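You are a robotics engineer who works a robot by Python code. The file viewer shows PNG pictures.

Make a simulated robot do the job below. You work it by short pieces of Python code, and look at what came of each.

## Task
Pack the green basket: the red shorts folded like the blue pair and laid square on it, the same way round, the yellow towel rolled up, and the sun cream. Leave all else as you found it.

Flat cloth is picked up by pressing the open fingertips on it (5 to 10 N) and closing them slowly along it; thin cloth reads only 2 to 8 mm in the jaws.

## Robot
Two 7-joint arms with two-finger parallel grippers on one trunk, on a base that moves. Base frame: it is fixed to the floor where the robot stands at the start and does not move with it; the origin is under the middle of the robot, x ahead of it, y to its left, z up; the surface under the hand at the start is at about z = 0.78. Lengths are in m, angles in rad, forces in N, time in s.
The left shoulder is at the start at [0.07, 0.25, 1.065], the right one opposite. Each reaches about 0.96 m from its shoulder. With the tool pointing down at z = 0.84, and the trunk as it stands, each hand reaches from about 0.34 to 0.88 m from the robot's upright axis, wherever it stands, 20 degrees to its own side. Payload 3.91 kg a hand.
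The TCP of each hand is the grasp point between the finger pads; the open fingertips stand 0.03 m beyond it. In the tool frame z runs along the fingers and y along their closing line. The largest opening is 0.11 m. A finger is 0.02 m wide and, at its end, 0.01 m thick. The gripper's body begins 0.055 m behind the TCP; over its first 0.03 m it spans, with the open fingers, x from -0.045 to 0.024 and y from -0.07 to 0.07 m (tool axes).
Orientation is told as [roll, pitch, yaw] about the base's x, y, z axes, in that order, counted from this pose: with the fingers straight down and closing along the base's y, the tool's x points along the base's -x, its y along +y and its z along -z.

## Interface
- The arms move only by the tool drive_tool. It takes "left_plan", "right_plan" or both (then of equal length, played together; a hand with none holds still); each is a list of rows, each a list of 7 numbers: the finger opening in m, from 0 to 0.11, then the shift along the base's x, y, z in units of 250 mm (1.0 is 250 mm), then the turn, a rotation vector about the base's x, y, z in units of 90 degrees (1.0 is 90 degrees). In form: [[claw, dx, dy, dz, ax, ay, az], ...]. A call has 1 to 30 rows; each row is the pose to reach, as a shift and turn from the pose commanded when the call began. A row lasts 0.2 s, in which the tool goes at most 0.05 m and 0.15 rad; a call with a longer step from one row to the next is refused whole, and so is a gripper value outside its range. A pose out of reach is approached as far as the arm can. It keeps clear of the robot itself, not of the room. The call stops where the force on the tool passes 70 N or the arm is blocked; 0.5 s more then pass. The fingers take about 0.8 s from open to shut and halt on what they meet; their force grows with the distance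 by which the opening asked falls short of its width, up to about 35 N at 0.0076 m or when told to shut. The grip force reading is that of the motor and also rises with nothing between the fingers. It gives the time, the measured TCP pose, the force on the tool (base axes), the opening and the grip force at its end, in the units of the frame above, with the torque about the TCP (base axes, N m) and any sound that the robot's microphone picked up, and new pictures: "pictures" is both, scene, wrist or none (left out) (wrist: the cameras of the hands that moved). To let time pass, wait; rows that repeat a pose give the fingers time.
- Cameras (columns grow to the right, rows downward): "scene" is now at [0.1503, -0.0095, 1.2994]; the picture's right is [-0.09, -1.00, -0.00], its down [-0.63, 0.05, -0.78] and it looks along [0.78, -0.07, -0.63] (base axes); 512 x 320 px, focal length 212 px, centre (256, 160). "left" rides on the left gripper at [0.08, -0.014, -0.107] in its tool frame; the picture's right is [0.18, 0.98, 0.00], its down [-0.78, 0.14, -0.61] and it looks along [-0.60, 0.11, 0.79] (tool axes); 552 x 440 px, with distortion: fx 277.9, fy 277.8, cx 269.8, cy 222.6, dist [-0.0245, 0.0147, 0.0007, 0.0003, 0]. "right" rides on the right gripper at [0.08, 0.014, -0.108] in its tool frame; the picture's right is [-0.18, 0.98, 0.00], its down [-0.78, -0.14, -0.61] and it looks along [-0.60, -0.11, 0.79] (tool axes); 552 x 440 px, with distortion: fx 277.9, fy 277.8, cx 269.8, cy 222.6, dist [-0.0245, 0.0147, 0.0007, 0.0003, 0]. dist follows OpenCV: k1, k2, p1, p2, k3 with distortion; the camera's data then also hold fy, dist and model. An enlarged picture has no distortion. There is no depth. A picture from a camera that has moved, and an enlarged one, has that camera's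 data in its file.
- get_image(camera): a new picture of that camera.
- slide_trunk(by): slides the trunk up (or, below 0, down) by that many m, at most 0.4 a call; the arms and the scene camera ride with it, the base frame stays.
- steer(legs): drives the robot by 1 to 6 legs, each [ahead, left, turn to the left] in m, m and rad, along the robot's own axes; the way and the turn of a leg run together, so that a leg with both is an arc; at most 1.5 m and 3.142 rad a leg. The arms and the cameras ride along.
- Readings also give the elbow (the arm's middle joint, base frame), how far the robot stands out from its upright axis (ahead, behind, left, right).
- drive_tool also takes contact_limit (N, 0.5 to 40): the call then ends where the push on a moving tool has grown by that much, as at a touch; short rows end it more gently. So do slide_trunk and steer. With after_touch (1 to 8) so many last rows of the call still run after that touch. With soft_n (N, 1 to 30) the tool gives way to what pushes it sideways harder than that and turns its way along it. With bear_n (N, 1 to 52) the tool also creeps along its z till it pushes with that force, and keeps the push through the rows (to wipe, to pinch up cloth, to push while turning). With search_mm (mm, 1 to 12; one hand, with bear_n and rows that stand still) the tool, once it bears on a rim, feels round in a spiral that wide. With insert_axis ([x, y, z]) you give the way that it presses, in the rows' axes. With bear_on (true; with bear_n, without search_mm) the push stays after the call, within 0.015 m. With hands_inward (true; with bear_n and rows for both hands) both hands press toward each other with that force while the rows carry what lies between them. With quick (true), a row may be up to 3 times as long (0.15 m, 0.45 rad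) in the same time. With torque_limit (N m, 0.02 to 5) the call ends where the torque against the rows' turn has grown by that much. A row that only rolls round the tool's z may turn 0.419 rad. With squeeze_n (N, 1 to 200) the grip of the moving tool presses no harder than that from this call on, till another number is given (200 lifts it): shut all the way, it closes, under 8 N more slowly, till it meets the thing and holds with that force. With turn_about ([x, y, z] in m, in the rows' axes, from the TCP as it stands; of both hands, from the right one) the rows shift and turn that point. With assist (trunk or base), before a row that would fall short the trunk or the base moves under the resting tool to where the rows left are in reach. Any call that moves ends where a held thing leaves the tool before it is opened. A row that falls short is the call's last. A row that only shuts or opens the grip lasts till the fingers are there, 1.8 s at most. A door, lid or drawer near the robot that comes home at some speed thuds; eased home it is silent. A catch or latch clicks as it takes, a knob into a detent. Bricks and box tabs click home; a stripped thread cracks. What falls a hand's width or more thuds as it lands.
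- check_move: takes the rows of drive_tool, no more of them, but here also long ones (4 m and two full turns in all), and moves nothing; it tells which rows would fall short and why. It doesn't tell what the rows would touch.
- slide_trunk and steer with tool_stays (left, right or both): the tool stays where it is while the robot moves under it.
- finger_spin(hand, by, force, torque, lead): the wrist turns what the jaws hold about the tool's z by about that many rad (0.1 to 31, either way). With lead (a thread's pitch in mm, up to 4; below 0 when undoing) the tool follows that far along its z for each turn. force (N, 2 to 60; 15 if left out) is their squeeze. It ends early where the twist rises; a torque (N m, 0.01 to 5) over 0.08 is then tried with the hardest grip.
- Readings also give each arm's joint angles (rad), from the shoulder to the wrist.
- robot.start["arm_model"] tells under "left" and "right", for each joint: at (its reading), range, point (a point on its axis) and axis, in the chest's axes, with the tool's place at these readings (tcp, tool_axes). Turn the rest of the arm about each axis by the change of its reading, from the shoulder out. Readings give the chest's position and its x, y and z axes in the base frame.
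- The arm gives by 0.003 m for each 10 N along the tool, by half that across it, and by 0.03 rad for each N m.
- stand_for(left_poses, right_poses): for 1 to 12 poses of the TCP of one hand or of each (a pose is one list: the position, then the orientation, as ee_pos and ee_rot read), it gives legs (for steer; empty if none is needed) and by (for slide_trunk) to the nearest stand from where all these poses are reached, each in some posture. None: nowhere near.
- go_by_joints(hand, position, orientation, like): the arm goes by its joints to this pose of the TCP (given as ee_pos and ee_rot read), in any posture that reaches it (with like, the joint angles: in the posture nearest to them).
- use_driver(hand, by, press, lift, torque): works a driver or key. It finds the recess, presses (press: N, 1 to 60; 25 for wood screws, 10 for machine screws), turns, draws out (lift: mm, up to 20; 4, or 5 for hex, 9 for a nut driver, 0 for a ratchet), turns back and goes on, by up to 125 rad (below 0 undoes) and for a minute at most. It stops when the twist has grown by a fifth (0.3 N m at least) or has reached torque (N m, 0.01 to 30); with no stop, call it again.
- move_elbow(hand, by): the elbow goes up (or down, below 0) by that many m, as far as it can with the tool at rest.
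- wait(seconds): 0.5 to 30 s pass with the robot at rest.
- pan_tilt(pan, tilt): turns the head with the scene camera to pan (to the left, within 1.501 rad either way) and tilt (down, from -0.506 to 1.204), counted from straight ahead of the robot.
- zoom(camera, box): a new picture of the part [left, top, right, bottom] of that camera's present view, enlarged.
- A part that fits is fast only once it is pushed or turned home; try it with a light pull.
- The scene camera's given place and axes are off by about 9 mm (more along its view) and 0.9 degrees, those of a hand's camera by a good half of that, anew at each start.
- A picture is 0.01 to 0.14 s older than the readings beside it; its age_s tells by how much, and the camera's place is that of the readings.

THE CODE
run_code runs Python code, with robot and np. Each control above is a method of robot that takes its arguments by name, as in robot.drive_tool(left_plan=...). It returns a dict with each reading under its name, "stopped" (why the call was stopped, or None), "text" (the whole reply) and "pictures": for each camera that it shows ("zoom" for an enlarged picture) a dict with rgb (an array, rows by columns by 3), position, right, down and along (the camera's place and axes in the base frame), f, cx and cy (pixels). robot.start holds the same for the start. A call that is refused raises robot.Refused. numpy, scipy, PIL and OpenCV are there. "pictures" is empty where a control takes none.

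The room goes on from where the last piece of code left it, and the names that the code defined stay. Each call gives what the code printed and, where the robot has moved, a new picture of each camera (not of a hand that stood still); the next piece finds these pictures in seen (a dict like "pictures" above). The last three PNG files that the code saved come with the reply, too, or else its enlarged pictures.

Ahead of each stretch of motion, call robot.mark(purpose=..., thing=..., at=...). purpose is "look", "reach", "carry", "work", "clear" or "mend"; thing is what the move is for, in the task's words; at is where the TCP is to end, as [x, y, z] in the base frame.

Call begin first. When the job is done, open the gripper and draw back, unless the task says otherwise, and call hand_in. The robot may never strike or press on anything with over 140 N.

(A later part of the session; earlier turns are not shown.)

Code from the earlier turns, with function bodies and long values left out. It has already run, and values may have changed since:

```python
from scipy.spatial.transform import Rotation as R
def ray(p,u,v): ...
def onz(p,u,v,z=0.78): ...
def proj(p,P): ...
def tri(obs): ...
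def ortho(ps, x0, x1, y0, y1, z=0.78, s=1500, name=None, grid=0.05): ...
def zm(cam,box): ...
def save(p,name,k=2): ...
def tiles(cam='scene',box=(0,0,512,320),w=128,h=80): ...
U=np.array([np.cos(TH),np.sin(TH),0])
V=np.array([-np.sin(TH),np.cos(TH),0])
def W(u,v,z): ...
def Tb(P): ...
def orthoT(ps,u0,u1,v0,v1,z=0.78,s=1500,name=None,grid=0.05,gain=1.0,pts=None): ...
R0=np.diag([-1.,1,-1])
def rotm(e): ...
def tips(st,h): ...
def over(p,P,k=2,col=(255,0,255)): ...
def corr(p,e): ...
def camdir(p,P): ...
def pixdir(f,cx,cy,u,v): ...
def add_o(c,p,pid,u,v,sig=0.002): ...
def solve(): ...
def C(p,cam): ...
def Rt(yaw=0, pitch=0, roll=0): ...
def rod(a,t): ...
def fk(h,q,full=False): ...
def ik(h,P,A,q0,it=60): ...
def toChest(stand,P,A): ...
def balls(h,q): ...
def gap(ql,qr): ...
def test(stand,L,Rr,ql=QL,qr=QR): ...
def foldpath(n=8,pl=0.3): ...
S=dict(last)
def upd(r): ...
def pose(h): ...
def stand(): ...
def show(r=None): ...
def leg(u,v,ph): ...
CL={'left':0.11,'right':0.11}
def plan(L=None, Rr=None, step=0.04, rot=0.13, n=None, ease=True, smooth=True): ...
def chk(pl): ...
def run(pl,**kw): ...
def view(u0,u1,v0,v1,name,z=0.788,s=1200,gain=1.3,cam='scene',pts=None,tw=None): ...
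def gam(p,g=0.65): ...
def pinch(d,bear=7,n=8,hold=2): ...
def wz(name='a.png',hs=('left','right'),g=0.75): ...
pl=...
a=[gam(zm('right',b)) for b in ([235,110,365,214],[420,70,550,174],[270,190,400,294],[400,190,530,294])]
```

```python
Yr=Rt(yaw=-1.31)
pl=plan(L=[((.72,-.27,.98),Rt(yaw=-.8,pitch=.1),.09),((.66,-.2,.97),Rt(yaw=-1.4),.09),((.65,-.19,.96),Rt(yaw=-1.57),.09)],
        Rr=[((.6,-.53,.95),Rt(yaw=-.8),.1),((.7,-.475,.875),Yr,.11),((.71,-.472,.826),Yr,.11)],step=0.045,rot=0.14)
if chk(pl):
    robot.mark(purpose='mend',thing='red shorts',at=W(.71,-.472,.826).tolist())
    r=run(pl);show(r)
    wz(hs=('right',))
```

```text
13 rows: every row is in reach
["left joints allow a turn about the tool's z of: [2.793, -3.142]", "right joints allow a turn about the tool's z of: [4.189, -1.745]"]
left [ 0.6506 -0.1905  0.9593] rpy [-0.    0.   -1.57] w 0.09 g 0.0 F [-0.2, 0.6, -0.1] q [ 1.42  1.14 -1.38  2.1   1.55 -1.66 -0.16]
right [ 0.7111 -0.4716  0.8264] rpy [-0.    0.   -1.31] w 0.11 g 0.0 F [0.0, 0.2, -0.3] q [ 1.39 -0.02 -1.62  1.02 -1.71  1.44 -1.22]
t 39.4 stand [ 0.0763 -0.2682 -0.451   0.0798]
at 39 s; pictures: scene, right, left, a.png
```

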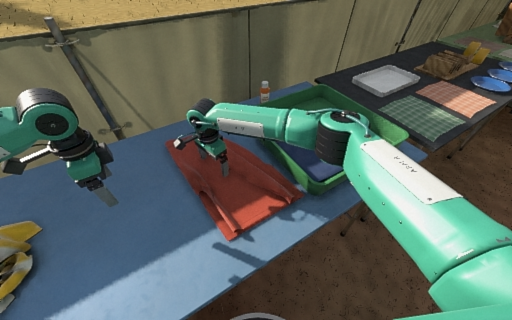

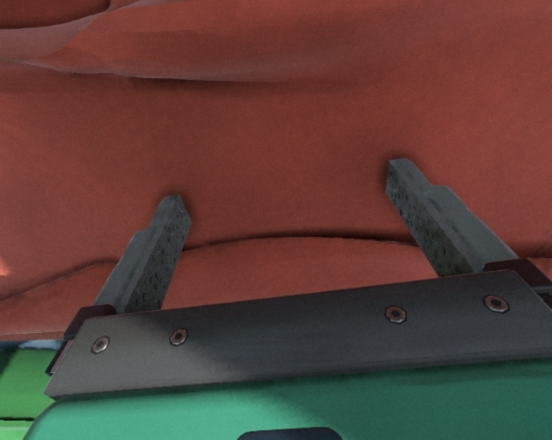

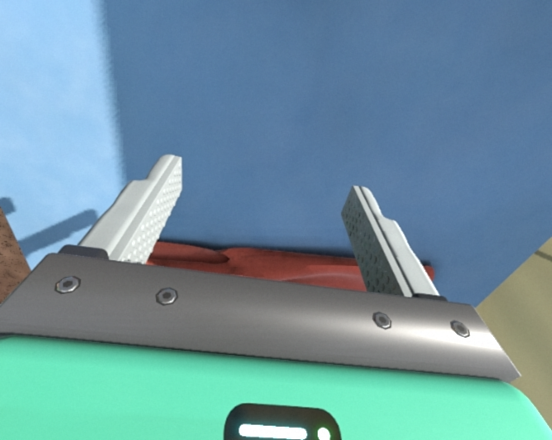

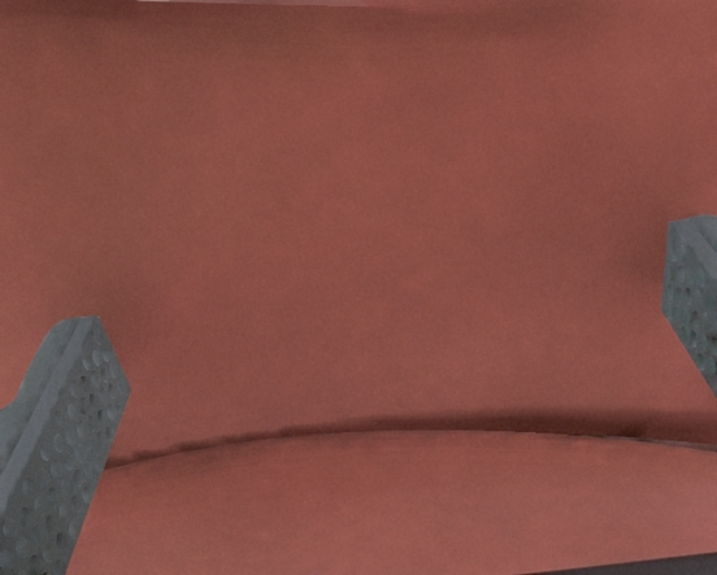

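```python
pl=plan(Rr=[((.711,-.482,.822),Yr,.11),((.718,-.54,.822),Yr,.11),((.724,-.595,.823),Yr,.11)],step=0.018)
robot.mark(purpose='mend',thing='red shorts',at=W(.724,-.595,.823).tolist())
r=run(pl);show(r)
save(zm('scene',[140,90,370,260]),'a.png',2)
view(0.38,1.0,-0.8,-0.25,'b.png',z=0.795,s=1500);
```

```text
["right joints allow a turn about the tool's z of: [4.538, -1.396]"]
left [ 0.6505 -0.1904  0.9594] rpy [-0.    0.   -1.57] w 0.09 g 0.1 F [0.2, 0.3, -0.3] q [ 1.42  1.14 -1.38  2.1   1.55 -1.65 -0.16]
right [ 0.724  -0.5952  0.8226] rpy [ 0.   -0.   -1.31] w 0.11 g 0.0 F [0.0, 0.8, -0.5] q [ 1.39  0.11 -1.61  0.94 -1.69  1.42 -1.44]
t 41.6 stand [ 0.0763 -0.2682 -0.451   0.0798]
at 42 s; pictures: scene, right, a.png, b.png
```

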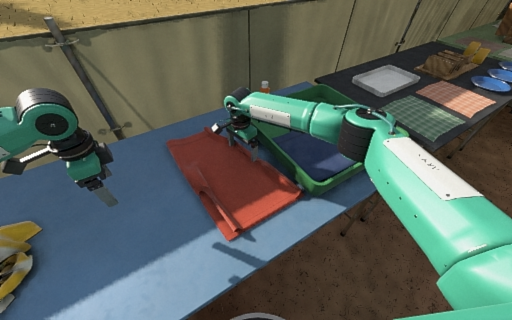

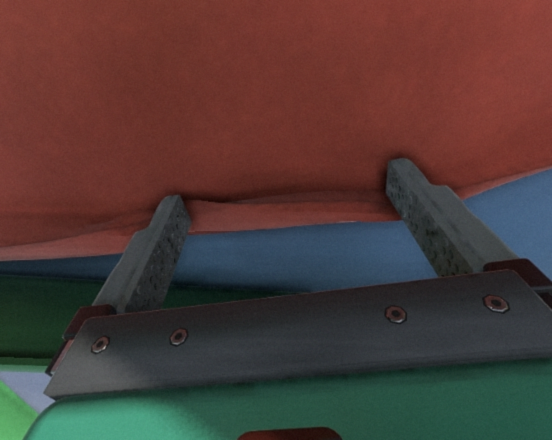

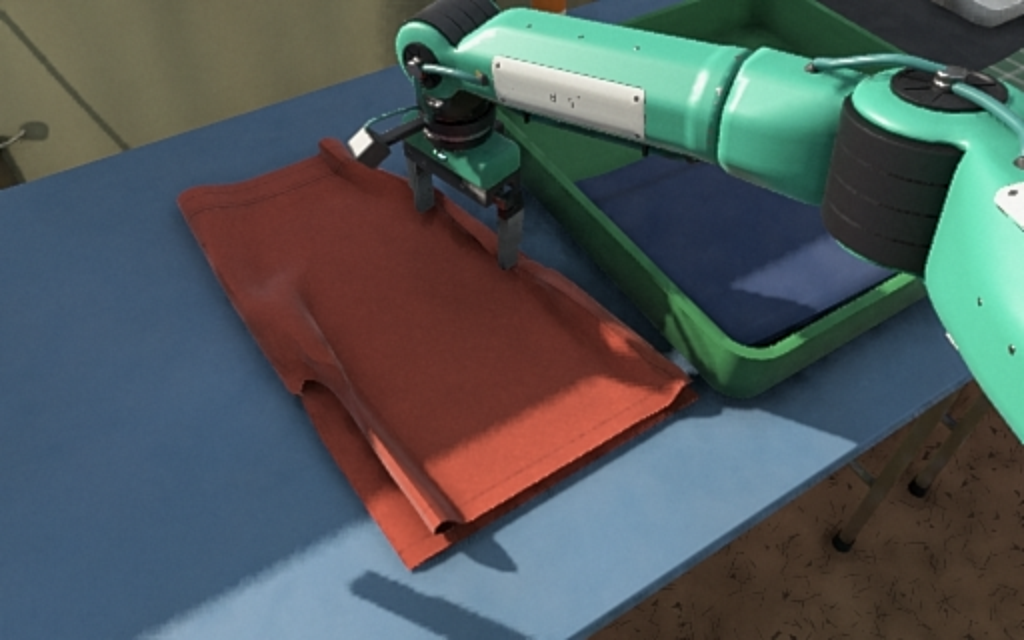

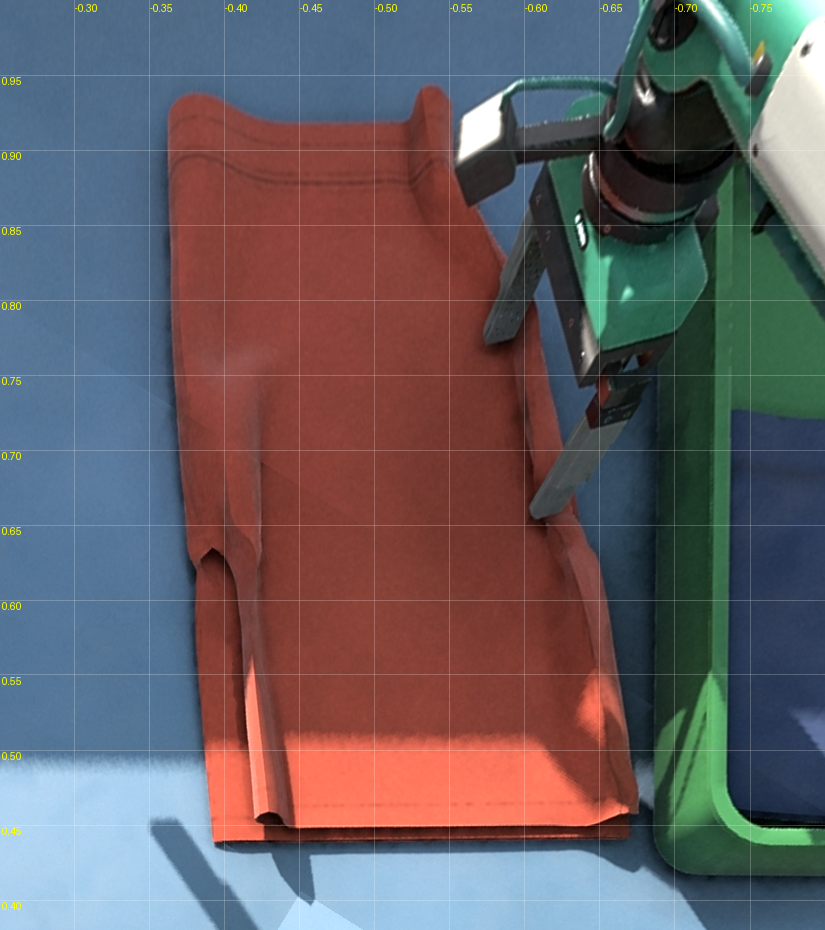

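```python
pl=plan(Rr=[((.728,-.618,.824),Yr,.11),((.73,-.632,.835),Yr,.11),((.725,-.636,.88),Yr,.11),((.66,-.66,.96),Rt(yaw=-1.45),.11)],step=0.025)
robot.mark(purpose='mend',thing='red shorts',at=W(.66,-.66,.96).tolist())
r=run(pl);show(r)
save(zm('scene',[140,90,370,260]),'a.png',2)
view(0.38,1.0,-0.8,-0.25,'b.png',z=0.795,s=1500);
```

```text
["right joints allow a turn about the tool's z of: [4.189, -1.745]"]
left [ 0.6507 -0.1905  0.9593] rpy [-0.    0.   -1.57] w 0.09 g 0.0 F [0.2, 0.4, -0.1] q [ 1.42  1.14 -1.38  2.1   1.55 -1.65 -0.16]
right [ 0.6599 -0.6596  0.9601] rpy [ 0.01  0.   -1.45] w 0.11 g 0.0 F [0.0, 0.5, -0.5] q [ 1.56  0.38 -1.53  1.29 -1.59  1.59 -1.24]
t 44.1 stand [ 0.0763 -0.2682 -0.451   0.0798]
at 44 s; pictures: scene, right, a.png, b.png
```

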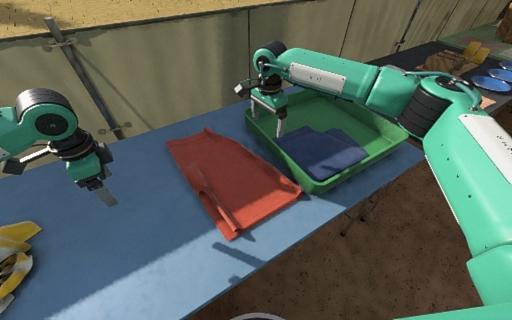

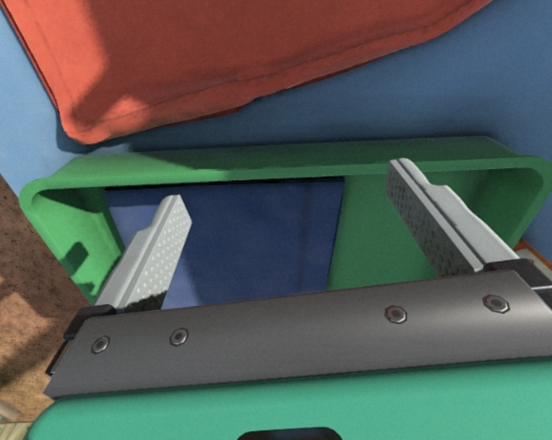

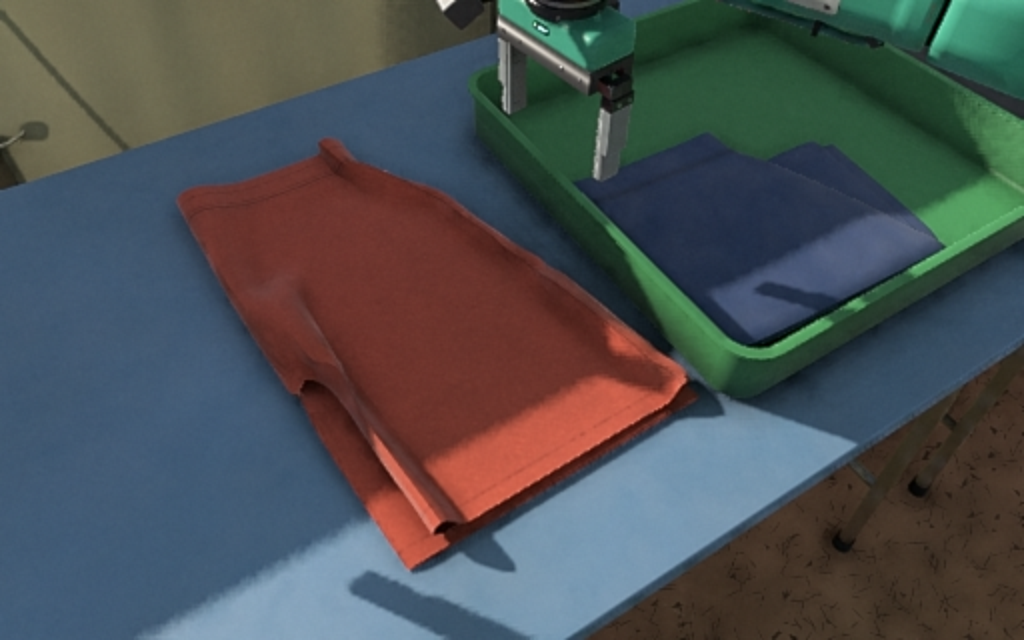

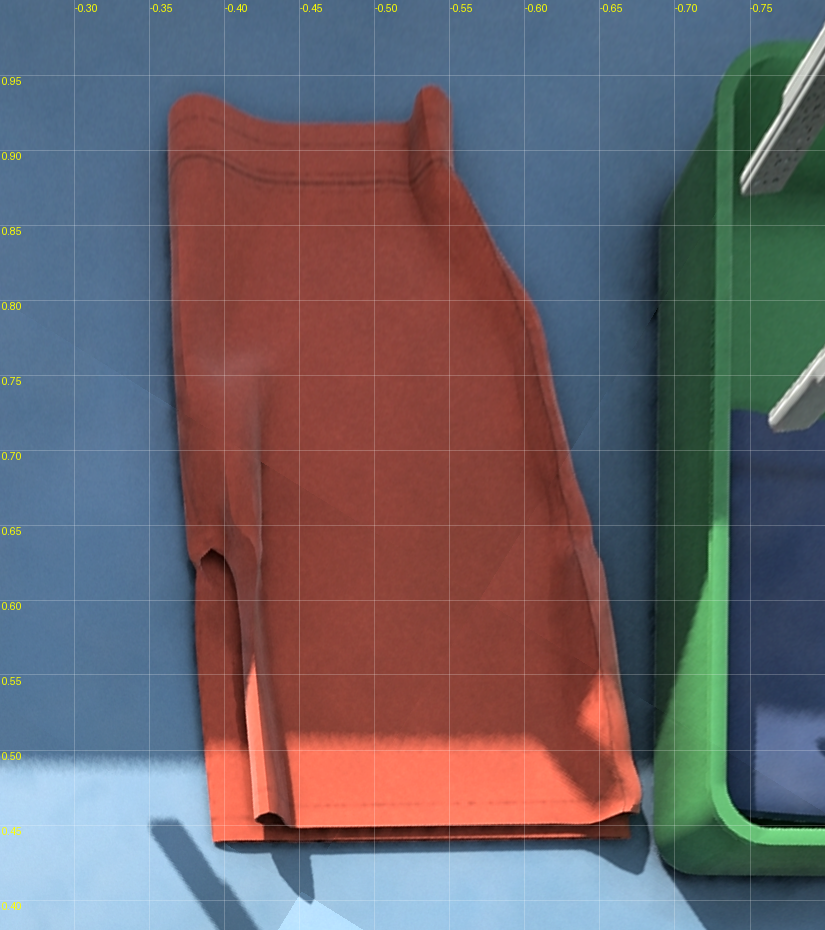

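```python
def rows_to(h,seq):
    P0,A0=pose(h);return [[CL[h],*map(float,(P-P0)/0.25),*map(float,R.from_matrix(A@A0.T).as_rotvec()/(np.pi/2))] for P,A in seq]
x,y,a=S['robot x, y, heading'];Rb=R.from_euler('z',a).as_matrix();O=np.array([x,y,0])
for zz in (0.75,0.68):
  A=Rb@R.from_euler('z',-0.9).as_matrix()@R.from_euler('x',-1.2).as_matrix()@R0
  seq=[(O+Rb@[xx,0.0,zz],A) for xx in (0.36,0.3,0.26,0.22,0.18,0.14,0.1,0.06)]
  print(robot.check_move(left_plan=rows_to('left',seq))['text'])
print(S['stands out'])
ql=np.array(S['left_joint angles']);qr=np.array(S['right_joint angles']);qr2=qr.copy();qr2[6]+=3.2
for u0 in (0.11,0.125,0.14):
  for dz in (0,0.08):
    el,er,g,a_,b_=test((u0,-.46,0,dz),(W(.9,-.395,.812),Rt(yaw=-1.571,pitch=-.11)),(W(.9,-.525,.812),Rt(yaw=1.571,pitch=-.11)),ql,qr2)
    print(u0,dz,round(el,4),round(er,4),round(g,3),a_.round(2),b_.round(2))
```

```text
every row is in reach
every row is in reach
[0.76, 0.29, 0.68, 0.46]
0.11 0 0.0002 0.0002 0.03 [ 1.47 -0.06 -1.47  0.39  1.48 -1.62 -1.12] [ 1.48 -0.05 -1.56  0.4  -1.57  1.6   2.02]
0.11 0.08 0.0029 0.0026 0.031 [ 1.37 -0.15 -1.49  0.2   1.46 -1.5  -1.22] [ 1.38 -0.14 -1.57  0.2  -1.6   1.49  1.92]
0.125 0 0.0001 0.0001 0.03 [ 1.45  0.03 -1.47  0.59  1.48 -1.63 -1.01] [ 1.48  0.04 -1.56  0.59 -1.57  1.6   2.13]
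0.125 0.08 0.0001 0.0001 0.03 [ 1.36 -0.03 -1.49  0.46  1.45 -1.52 -1.09] [ 1.38 -0.02 -1.58  0.46 -1.6   1.5   2.06]
0.14 0 0.0003 0.0003 0.03 [ 1.45  0.09 -1.47  0.73  1.49 -1.63 -0.94] [ 1.48  0.1  -1.56  0.73 -1.57  1.59  2.21]
0.14 0.08 0.0001 0.0001 0.03 [ 1.35  0.05 -1.5   0.63  1.45 -1.52 -0.99] [ 1.38  0.05 -1.58  0.63 -1.61  1.49  2.15]
at 44 s; pictures: scene
```

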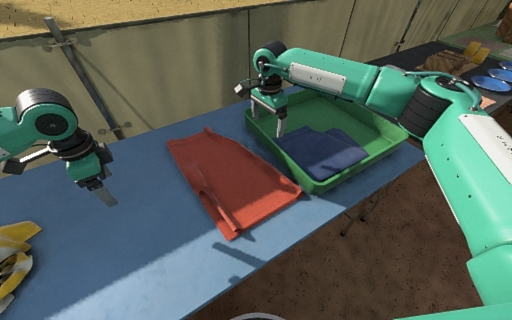

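```python
A=Rb@R.from_euler('z',-0.9).as_matrix()@R.from_euler('x',-1.2).as_matrix()@R0
for zz in (1.1,0.95,0.75):
  seq=[(O+Rb@[xx,0.0,zz],A) for xx in (0.36,0.3,0.26,0.22,0.18,0.14,0.1,0.06,0.02,-0.02,-0.06)]
  print(zz,robot.check_move(left_plan=rows_to('left',seq))['text'])
```

```text
1.1 left hand would fall short: row 5, 6, 7, 8, 9, 10, 11 (row 5: the arm would meet the robot's body; short by 0.012 m and 0.0 rad; the last pose is in reach with the trunk moved by -0.55 m; with assist the robot looks for a place from which the rows are in reach)
0.95 left hand would fall short: row 5, 6, 7, 8, 9, 10, 11 (row 5: the arm would meet the robot's body; short by 0.011 m and 0.0 rad; no clear posture reaches the last pose from here; it does with the base 0.0 m ahead and 0.1 to the left and the trunk moved by 0.15; with assist the robot looks for a place from which the rows are in reach)
0.75 left hand would fall short: row 11 (row 11: the arm would meet the robot's body; short by 0.041 m and 0.0 rad; no clear posture reaches the last pose from here; it does with the base 0.0 m ahead and 0.1 to the left; with assist the robot looks for a place from which the rows are in reach)
at 44 s; pictures: scene
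```

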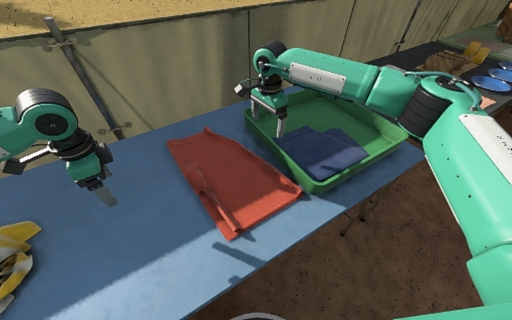

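```python
robot.mark(purpose='reach',thing='red shorts',at=W(.895,-.385,.87).tolist())
r=upd(robot.steer(legs=[leg(0.14,-0.452,0.0)]));show(r)
r=upd(robot.pan_tilt(pan=-0.1,tilt=0.8))
YL=Rt(yaw=-1.571,pitch=-.11);YR=Rt(yaw=1.571,pitch=-.11)
pl=plan(L=[((.72,-.2,.96),Rt(yaw=-1.3),.08),((.84,-.3,.93),Rt(yaw=-1.5,pitch=-.05),.07),((.888,-.385,.868),YL,.07)],
        Rr=[((.85,-.59,.955),Rt(yaw=-2.6),.09),((.875,-.57,.93),Rt(yaw=-4.2,pitch=-.05),.07),((.888,-.52,.868),YR,.07)],step=0.045,rot=0.25)
print(np.array(pl['right_plan'])[:,4:].round(2).T)
chk(pl)
view(0.38,1.0,-0.8,-0.25,'b.png',z=0.795,s=1500);
```

```text
left [ 0.6262 -0.1372  0.9593] rpy [-0.    0.   -1.13] w 0.09 g 0.1 F [-0.3, 0.1, -0.3] q [ 1.42  1.14 -1.38  2.1   1.55 -1.65 -0.16]
right [ 0.8349 -0.5579  0.9598] rpy [ 0.    0.   -1.01] w 0.11 g 0.0 F [-0.1, 0.4, -0.3] q [ 1.56  0.38 -1.53  1.28 -1.59  1.6  -1.24]
t 46.1 stand [ 0.1353 -0.4533 -0.008   0.0798]
[[-0.   -0.   -0.   -0.   -0.   -0.   -0.   -0.01 -0.01 -0.02 -0.03 -0.03
  -0.04  0.05  0.07  0.08  0.09]
 [ 0.    0.    0.    0.    0.    0.    0.    0.    0.   -0.   -0.   -0.
  -0.    0.01  0.02  0.03  0.03]
 [-0.06 -0.2  -0.35 -0.51 -0.67 -0.83 -0.98 -1.14 -1.3  -1.46 -1.61 -1.77
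  -1.93  1.92  1.8   1.69  1.64]]
17 rows: right hand would fall short: row 14, 15, 16, 17 (row 14: joint 7 at its end (1 is at the shoulder); short by 0.003 m and 1.414 rad; another posture of the arm reaches the last pose; with assist the robot looks for a place from which the rows are in reach)
at 47 s; pictures: scene, right, left, b.png
```

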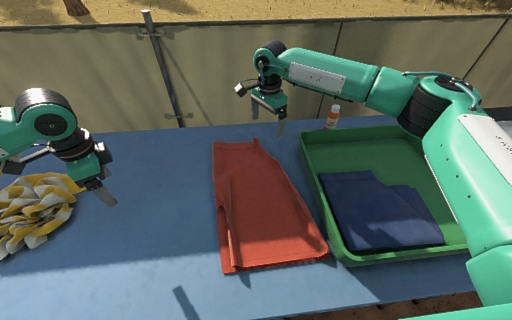

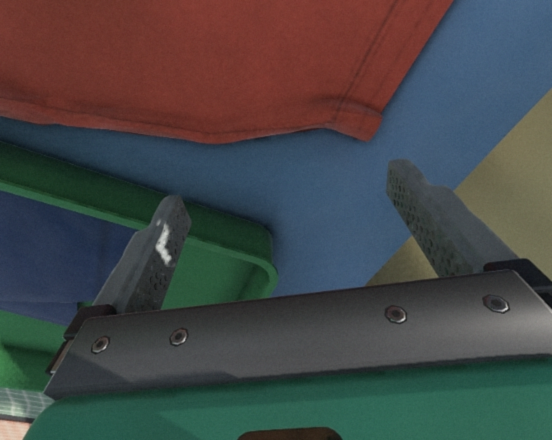

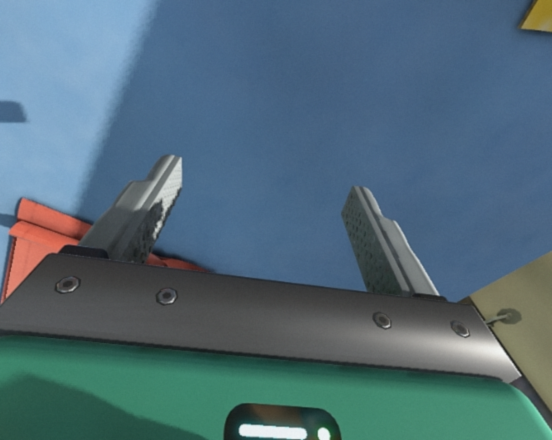

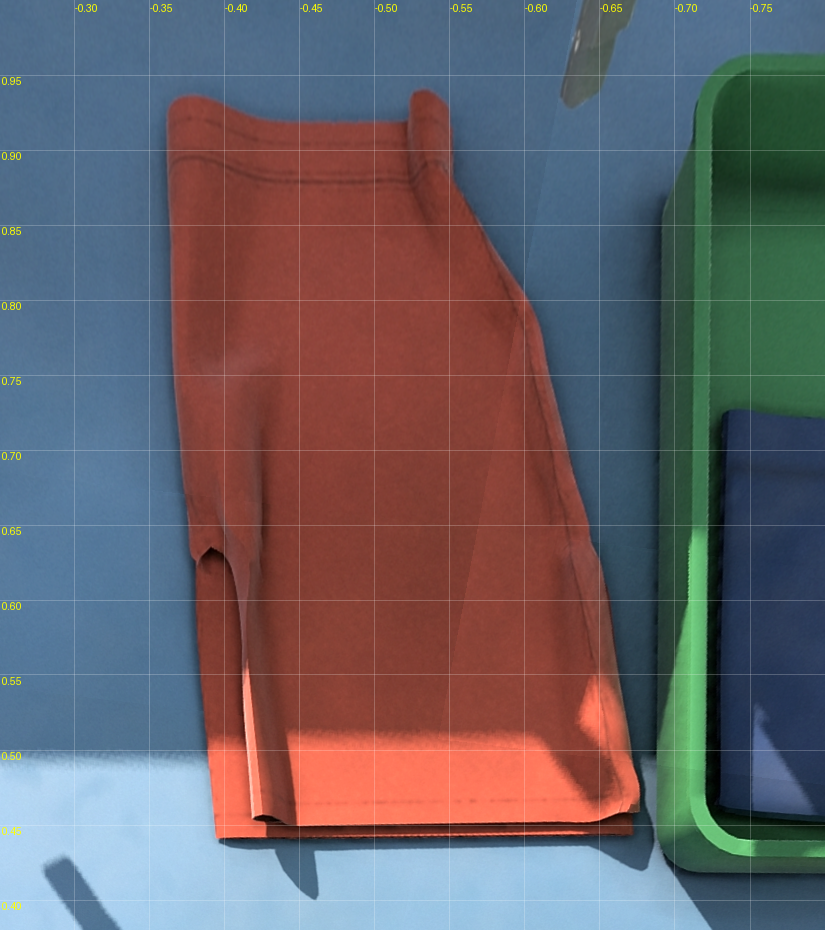

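```python
def unwrap(rv):
    rv=np.array(rv,float);prev=np.zeros(3)
    for i in range(len(rv)):
        n=np.linalg.norm(rv[i])
        if n>1e-6:
            alt=rv[i]*(1-4/n)
            if np.linalg.norm(alt-prev)<np.linalg.norm(rv[i]-prev): rv[i]=alt
        prev=rv[i]
    return rv
_plan=plan
def plan(*a,**k):
    pl=_plan(*a,**k)
    for h in pl:
        v=np.array(pl[h]);v[:,4:]=unwrap(v[:,4:]);pl[h]=v.round(5).tolist()
    return pl
def run(pl,**kw):
    n=len(list(pl.values())[0])
    for a in range(0,n,30):
        q={}
        for k,v in pl.items():
            v=np.array(v);c=v[a:a+30].copy()
            if a:
                c[:,1:4]-=v[a-1,1:4];c[:,4:]=unwrap((R.from_rotvec(c[:,4:]*np.pi/2)*R.from_rotvec(v[a-1,4:]*np.pi/2).inv()).as_rotvec()/(np.pi/2))
            q[k]=c.tolist()
        r=upd(robot.drive_tool(**q,**kw))
        for k in q: CL[k[:-5]]=q[k][-1][0]
        if r['stopped']: break
    return r
pl=plan(L=[((.72,-.2,.96),Rt(yaw=-1.3),.08),((.84,-.3,.93),Rt(yaw=-1.5,pitch=-.05),.07),((.89,-.385,.868),YL,.07)],
        Rr=[((.85,-.59,.955),Rt(yaw=-2.6),.09),((.875,-.57,.93),Rt(yaw=-4.2,pitch=-.05),.07),((.89,-.522,.868),YR,.07)],step=0.045,rot=0.13)
if chk(pl):
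    robot.mark(purpose='reach',thing='red shorts',at=W(.89,-.385,.868).tolist())
    r=run(pl);show(r)
    view(0.8,1.0,-0.6,-0.3,'a.png',cam='left',z=0.792,s=3000,pts=[Tb(p) for p in tips(S,'left')])
    view(0.8,1.0,-0.62,-0.32,'b.png',cam='right',z=0.792,s=3000,pts=[Tb(p) for p in tips(S,'right')])
```

```text
31 rows: every row is in reach
["left joints allow a turn about the tool's z of: [2.094, -3.84]", "right joints allow a turn about the tool's z of: [0.698, -5.061]"]
left [ 0.8896 -0.3845  0.868 ] rpy [-0.11 -0.   -1.57] w 0.0705 g 0.0 F [-0.3, 0.7, -0.3] q [ 1.41  0.14 -1.46  0.81  1.46 -1.6  -0.9 ]
right [ 0.8904 -0.5216  0.8673] rpy [0.11 0.   1.57] w 0.0703 g 0.1 F [0.0, 0.3, -0.8] q [ 1.44  0.11 -1.53  0.77 -1.62  1.58  2.22]
t 55.0 stand [ 0.1352 -0.4533 -0.008   0.0788]
at 55 s; pictures: scene, right, left, a.png, b.png
```

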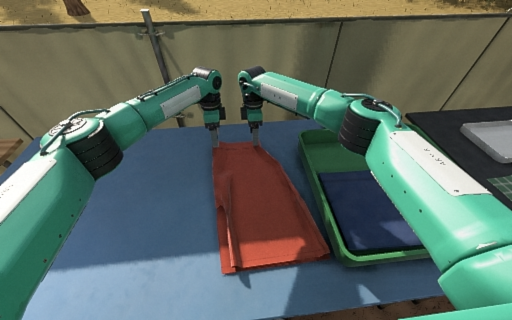

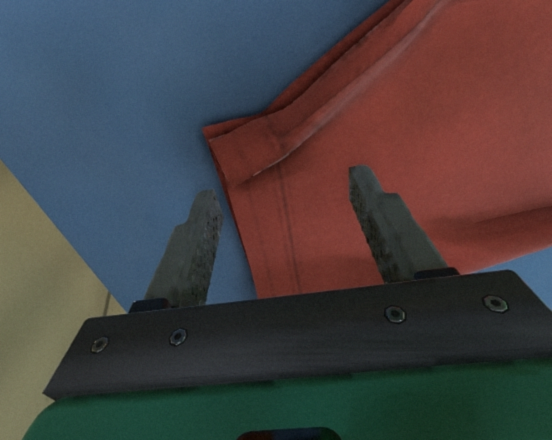

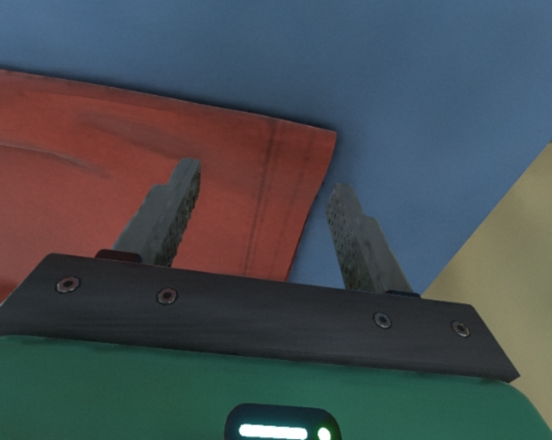

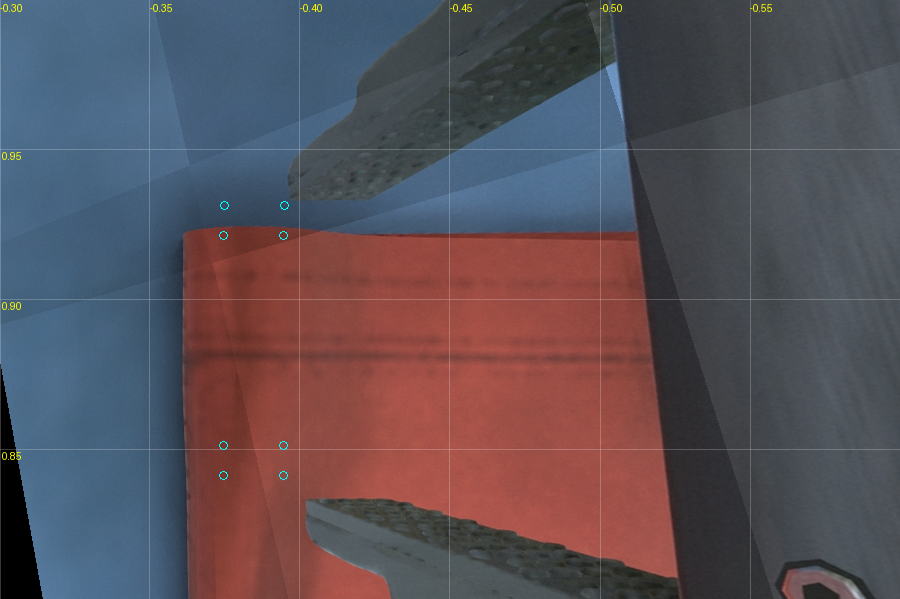

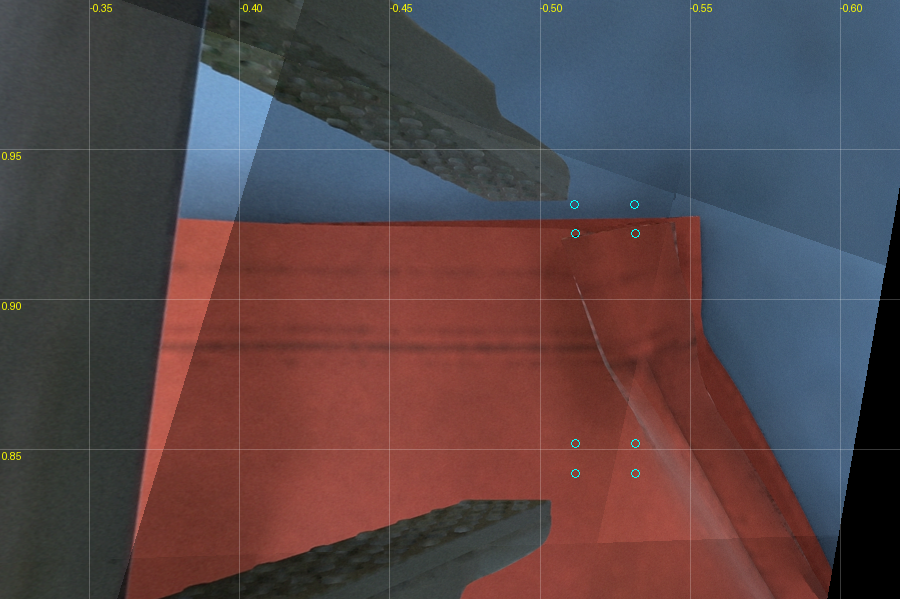

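```python
show()
pl=plan(L=[((.898,-.383,.842),YL,.07),((.898,-.384,.826),YL,.07)],Rr=[((.902,-.509,.842),YR,.07),((.902,-.521,.826),YR,.07)],step=0.02)
if chk(pl):
    robot.mark(purpose='reach',thing='red shorts',at=W(.898,-.384,.815).tolist())
    r=run(pl)
    r=run({'left_plan':[[.07,0,0,0,0,0,0]]*6,'right_plan':[[.07,0,0,0,0,0,0]]*6},bear_n=8);show(r)
    print(Tb(S['left_torque']),Tb(S['right_torque']))
    save(np.hstack([gam(zm(h,[130,50,420,300]),.75) for h in ('left','right')]),'a.png',1.3)
```

```text
left [ 0.8896 -0.3845  0.868 ] rpy [-0.11 -0.   -1.57] w 0.0705 g 0.0 F [-0.3, 0.7, -0.3] q [ 1.41  0.14 -1.46  0.81  1.46 -1.6  -0.9 ]
right [ 0.8904 -0.5216  0.8673] rpy [0.11 0.   1.57] w 0.0703 g 0.1 F [0.0, 0.3, -0.8] q [ 1.44  0.11 -1.53  0.77 -1.62  1.58  2.22]
t 55.0 stand [ 0.1352 -0.4533 -0.008   0.0788]
5 rows: every row is in reach
["left joints allow a turn about the tool's z of: [1.92, -4.014]", "right joints allow a turn about the tool's z of: [0.873, -5.061]"]
left [ 0.8957 -0.3843  0.8111] rpy [-0.1   0.01 -1.57] w 0.0703 g 0.0 F [-1.2, 1.2, 8.4] q [ 1.34  0.08 -1.47  0.67  1.42 -1.53 -0.97]
right [ 0.8999 -0.5211  0.8142] rpy [0.1  0.   1.57] w 0.0705 g 0.0 F [1.2, -0.6, 6.5] q [ 1.37  0.05 -1.55  0.62 -1.65  1.5   2.14]
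t 58.7 stand [ 0.1352 -0.4533 -0.008   0.0789]
[-0.0782 -0.3231  0.05  ] [-0.1273 -0.2267 -0.17  ]
at 59 s; pictures: scene, right, left, a.png
```

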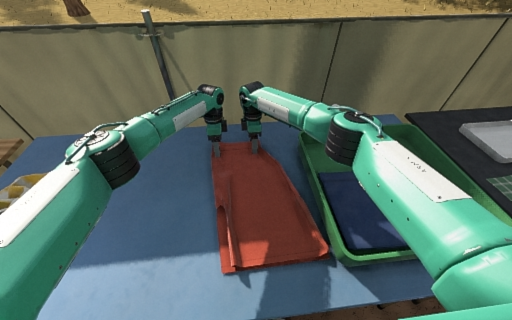

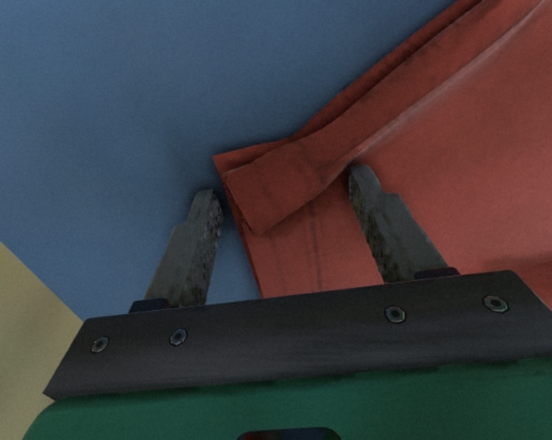

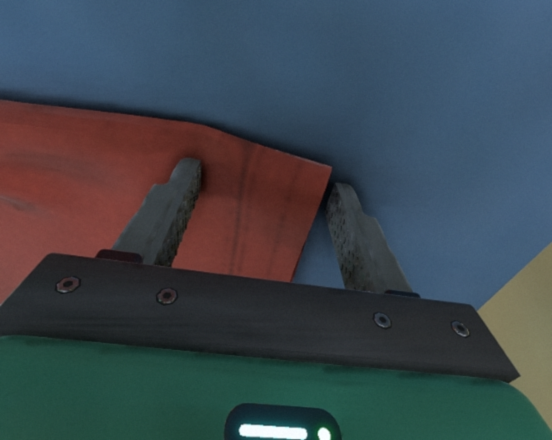

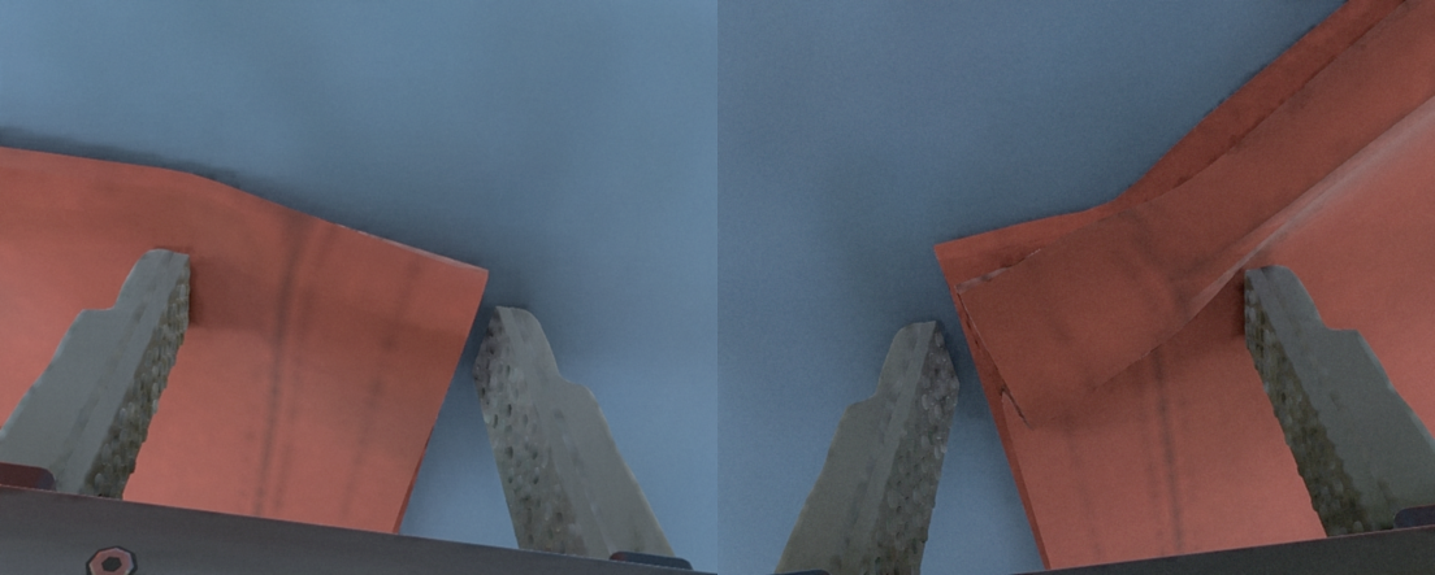

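```python
rv=(-V*0.04/(np.pi/2)).tolist()
rows=[[.07,0,0,-0.0015/0.25*t,*[c*t for c in rv]] for t in (0.5,1,1,1)]
r=run({'left_plan':rows,'right_plan':rows},bear_n=8);show(r)
print(Tb(S['left_torque']),Tb(S['right_torque']))
```

```text
["left joints allow a turn about the tool's z of: [1.92, -4.014]", "right joints allow a turn about the tool's z of: [0.873, -5.061]"]
left [ 0.8945 -0.3844  0.8095] rpy [-0.07  0.   -1.57] w 0.07 g 0.1 F [-5.5, 1.1, 8.1] q [ 1.34  0.1  -1.47  0.72  1.4  -1.5  -0.94]
right [ 0.8991 -0.5211  0.8129] rpy [ 0.06 -0.    1.57] w 0.07 g 0.0 F [-2.4, -1.0, 6.8] q [ 1.37  0.08 -1.55  0.68 -1.66  1.46  2.18]
t 59.7 stand [ 0.1351 -0.4533 -0.008   0.0786]
[-0.0596 -0.1642  0.04  ] [-0.1338 -0.0246 -0.17  ]
at 60 s; pictures: scene
```

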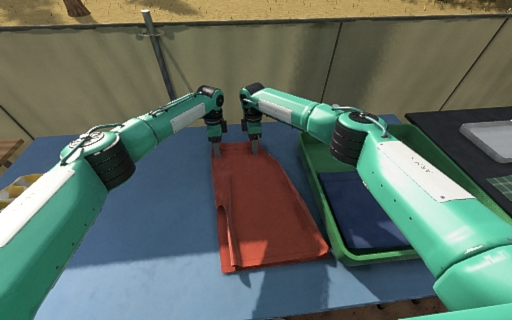

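```python
ws=[.063,.056,.049,.042,.035,.028,.021,.014,.007,0,0,0]
rows=[]
for w in ws:
    sh=-U*min(.07-w,.054)/2/0.25;t=min(1,max(0,(.06-w)/.02))
    rows.append([w,*map(float,sh),*map(float,V*0.03*t/(np.pi/2))])
r=run({'left_plan':rows,'right_plan':rows},bear_n=8);show(r)
save(np.hstack([gam(zm(h,[150,70,400,290]),.7) for h in ('left','right')]),'a.png',1.3)
save(gam(zm('scene',[190,115,290,178])),'b.png',2)
```

```text
["left joints allow a turn about the tool's z of: [2.094, -3.84]", "right joints allow a turn about the tool's z of: [0.698, -5.236]"]
left [ 0.8683 -0.3854  0.8108] rpy [-0.1   0.   -1.57] w 0.0075 g 32.5 F [1.2, -1.5, 7.0] q [ 1.32  0.16 -1.46  0.88  1.4  -1.54 -0.85]
right [ 0.8727 -0.5202  0.8139] rpy [ 0.1  -0.    1.57] w 0.0145 g 32.4 F [-0.4, 1.5, 8.9] q [ 1.36  0.14 -1.55  0.83 -1.65  1.5   2.26]
t 62.5 stand [ 0.1352 -0.4533 -0.008   0.0788]
at 63 s; pictures: scene, right, left, a.png, b.png
```

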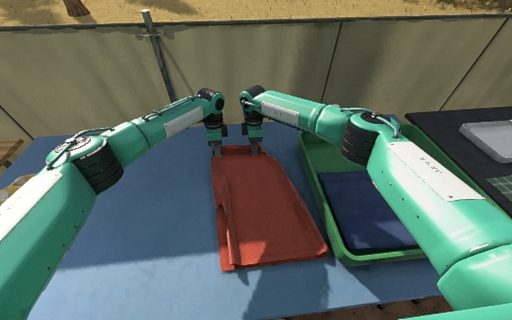

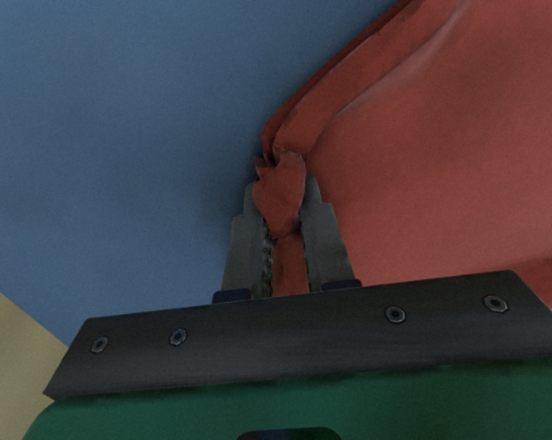

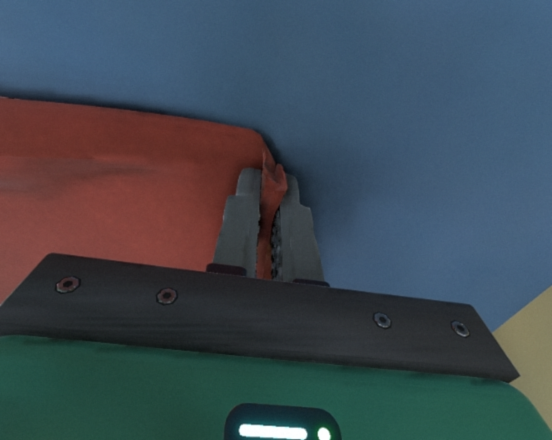

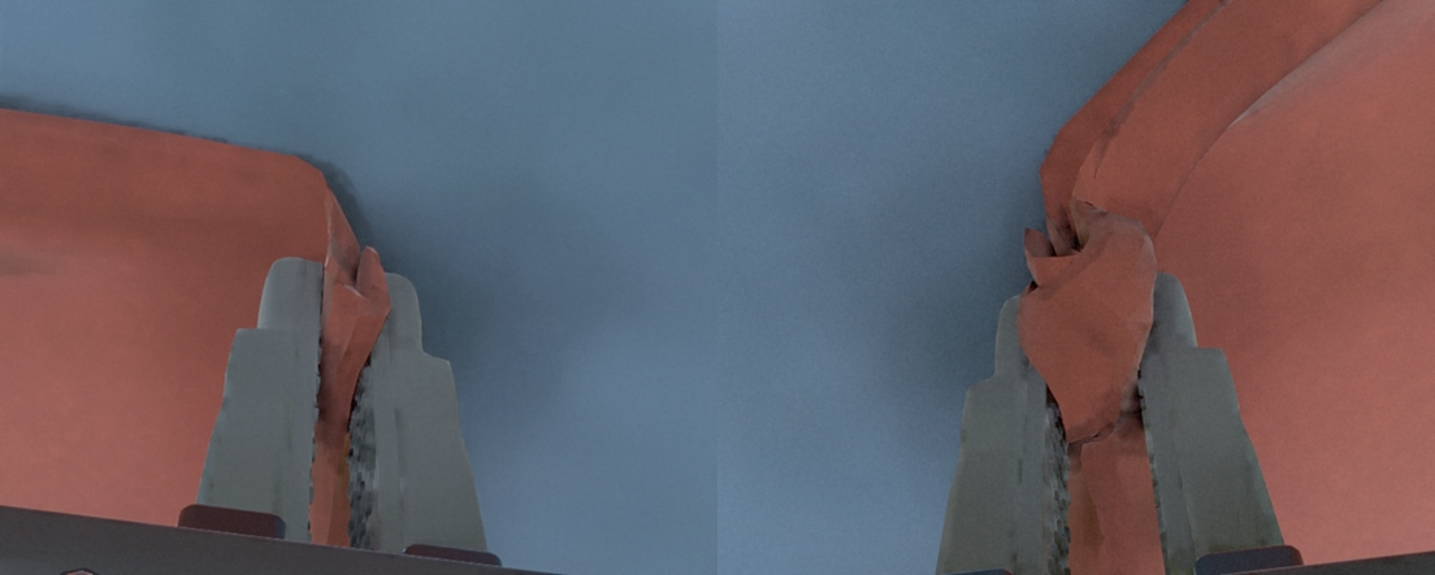

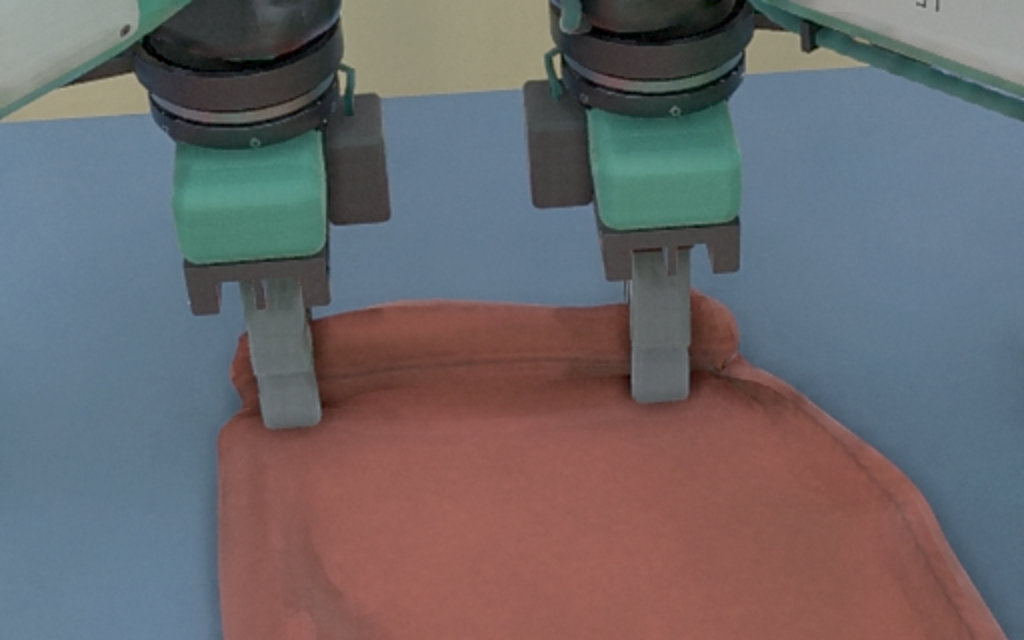

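```python
def both(u,z,p,vl=-.385,sp=.135,c=0): return ((u,vl,z),Rt(yaw=-1.571,pitch=p),c),((u,vl-sp,z),Rt(yaw=1.571,pitch=p),c)
def plan2(ws,**k): return plan(L=[w[0] for w in ws],Rr=[w[1] for w in ws],**k)
pl=plan2([both(.86,.85,-.05),both(.78,.97,.1),both(.69,1.13,.25)],step=0.035)
if chk(pl):
    robot.mark(purpose='carry',thing='red shorts',at=W(.69,-.385,1.35).tolist())
    r=run(pl);show(r)
    save(gam(zm('scene',[140,70,380,300]),.8),'b.png',2)
```

```text
13 rows: every row is in reach
["left joints allow a turn about the tool's z of: [2.793, -3.142]", "right joints allow a turn about the tool's z of: [0.0, -5.76]"]
left [ 0.6904 -0.384   1.1254] rpy [ 0.24 -0.   -1.57] w 0.0067 g 30.6 F [-0.2, -0.6, -1.0] q [ 1.79  0.49 -1.38  1.85  1.59 -1.74 -0.21]
right [ 0.6898 -0.521   1.1259] rpy [-0.25  0.    1.57] w 0.0118 g 33.9 F [-0.3, 1.3, -1.7] q [ 1.77  0.48 -1.36  1.84 -1.57  1.76  2.92]
t 66.0 stand [ 0.1352 -0.4533 -0.008   0.0788]
at 66 s; pictures: scene, right, left, b.png
```

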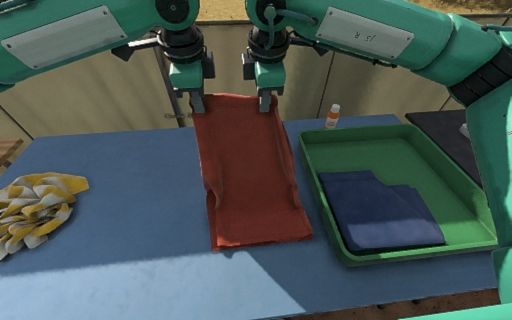

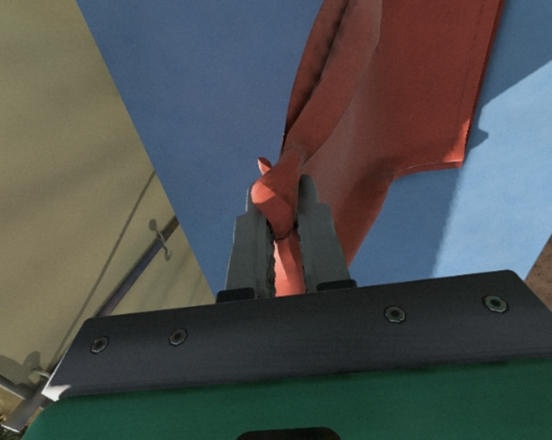

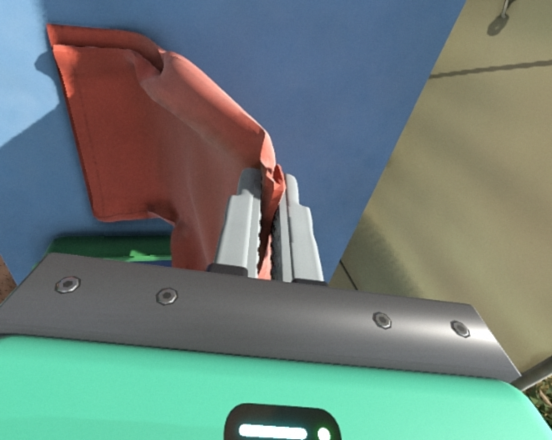

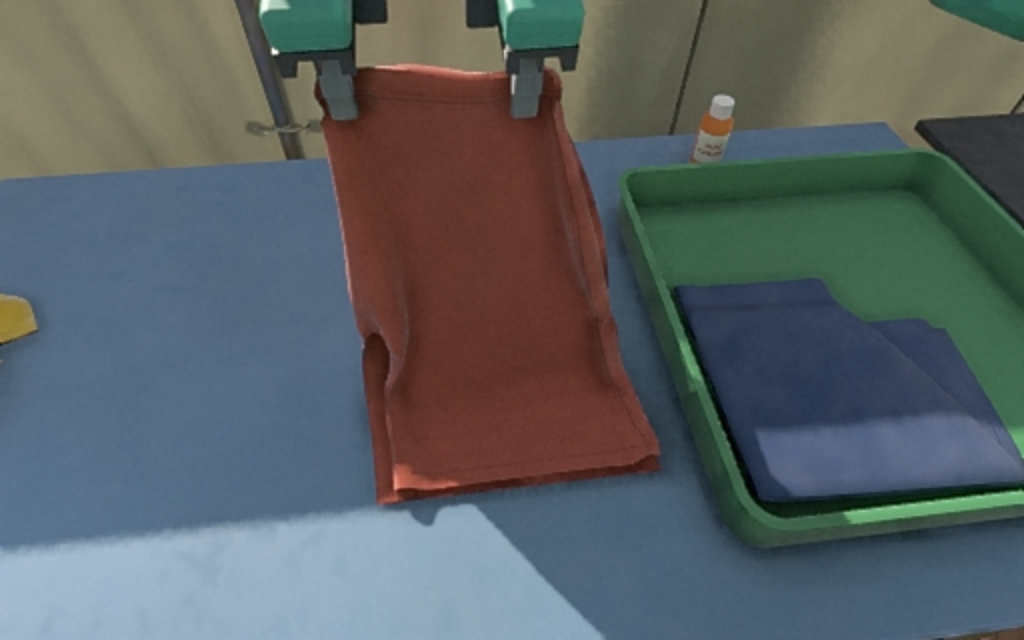

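```python
r=upd(robot.slide_trunk(by=0.22));show(r)
save(gam(zm('scene',[140,70,380,300]),.8),'b.png',2)
```

```text
left [ 0.6917 -0.3839  1.3442] rpy [ 0.24 -0.   -1.57] w 0.0067 g 30.5 F [-0.4, -0.7, -1.1] q [ 1.78  0.49 -1.39  1.85  1.59 -1.74 -0.21]
right [ 0.6909 -0.5211  1.3446] rpy [-0.25  0.    1.57] w 0.0118 g 34.2 F [-0.1, 1.4, -2.0] q [ 1.77  0.48 -1.36  1.85 -1.57  1.76  2.92]
t 69.4 stand [ 0.1352 -0.4533 -0.008   0.3003]
at 70 s; pictures: scene, right, left, b.png
```

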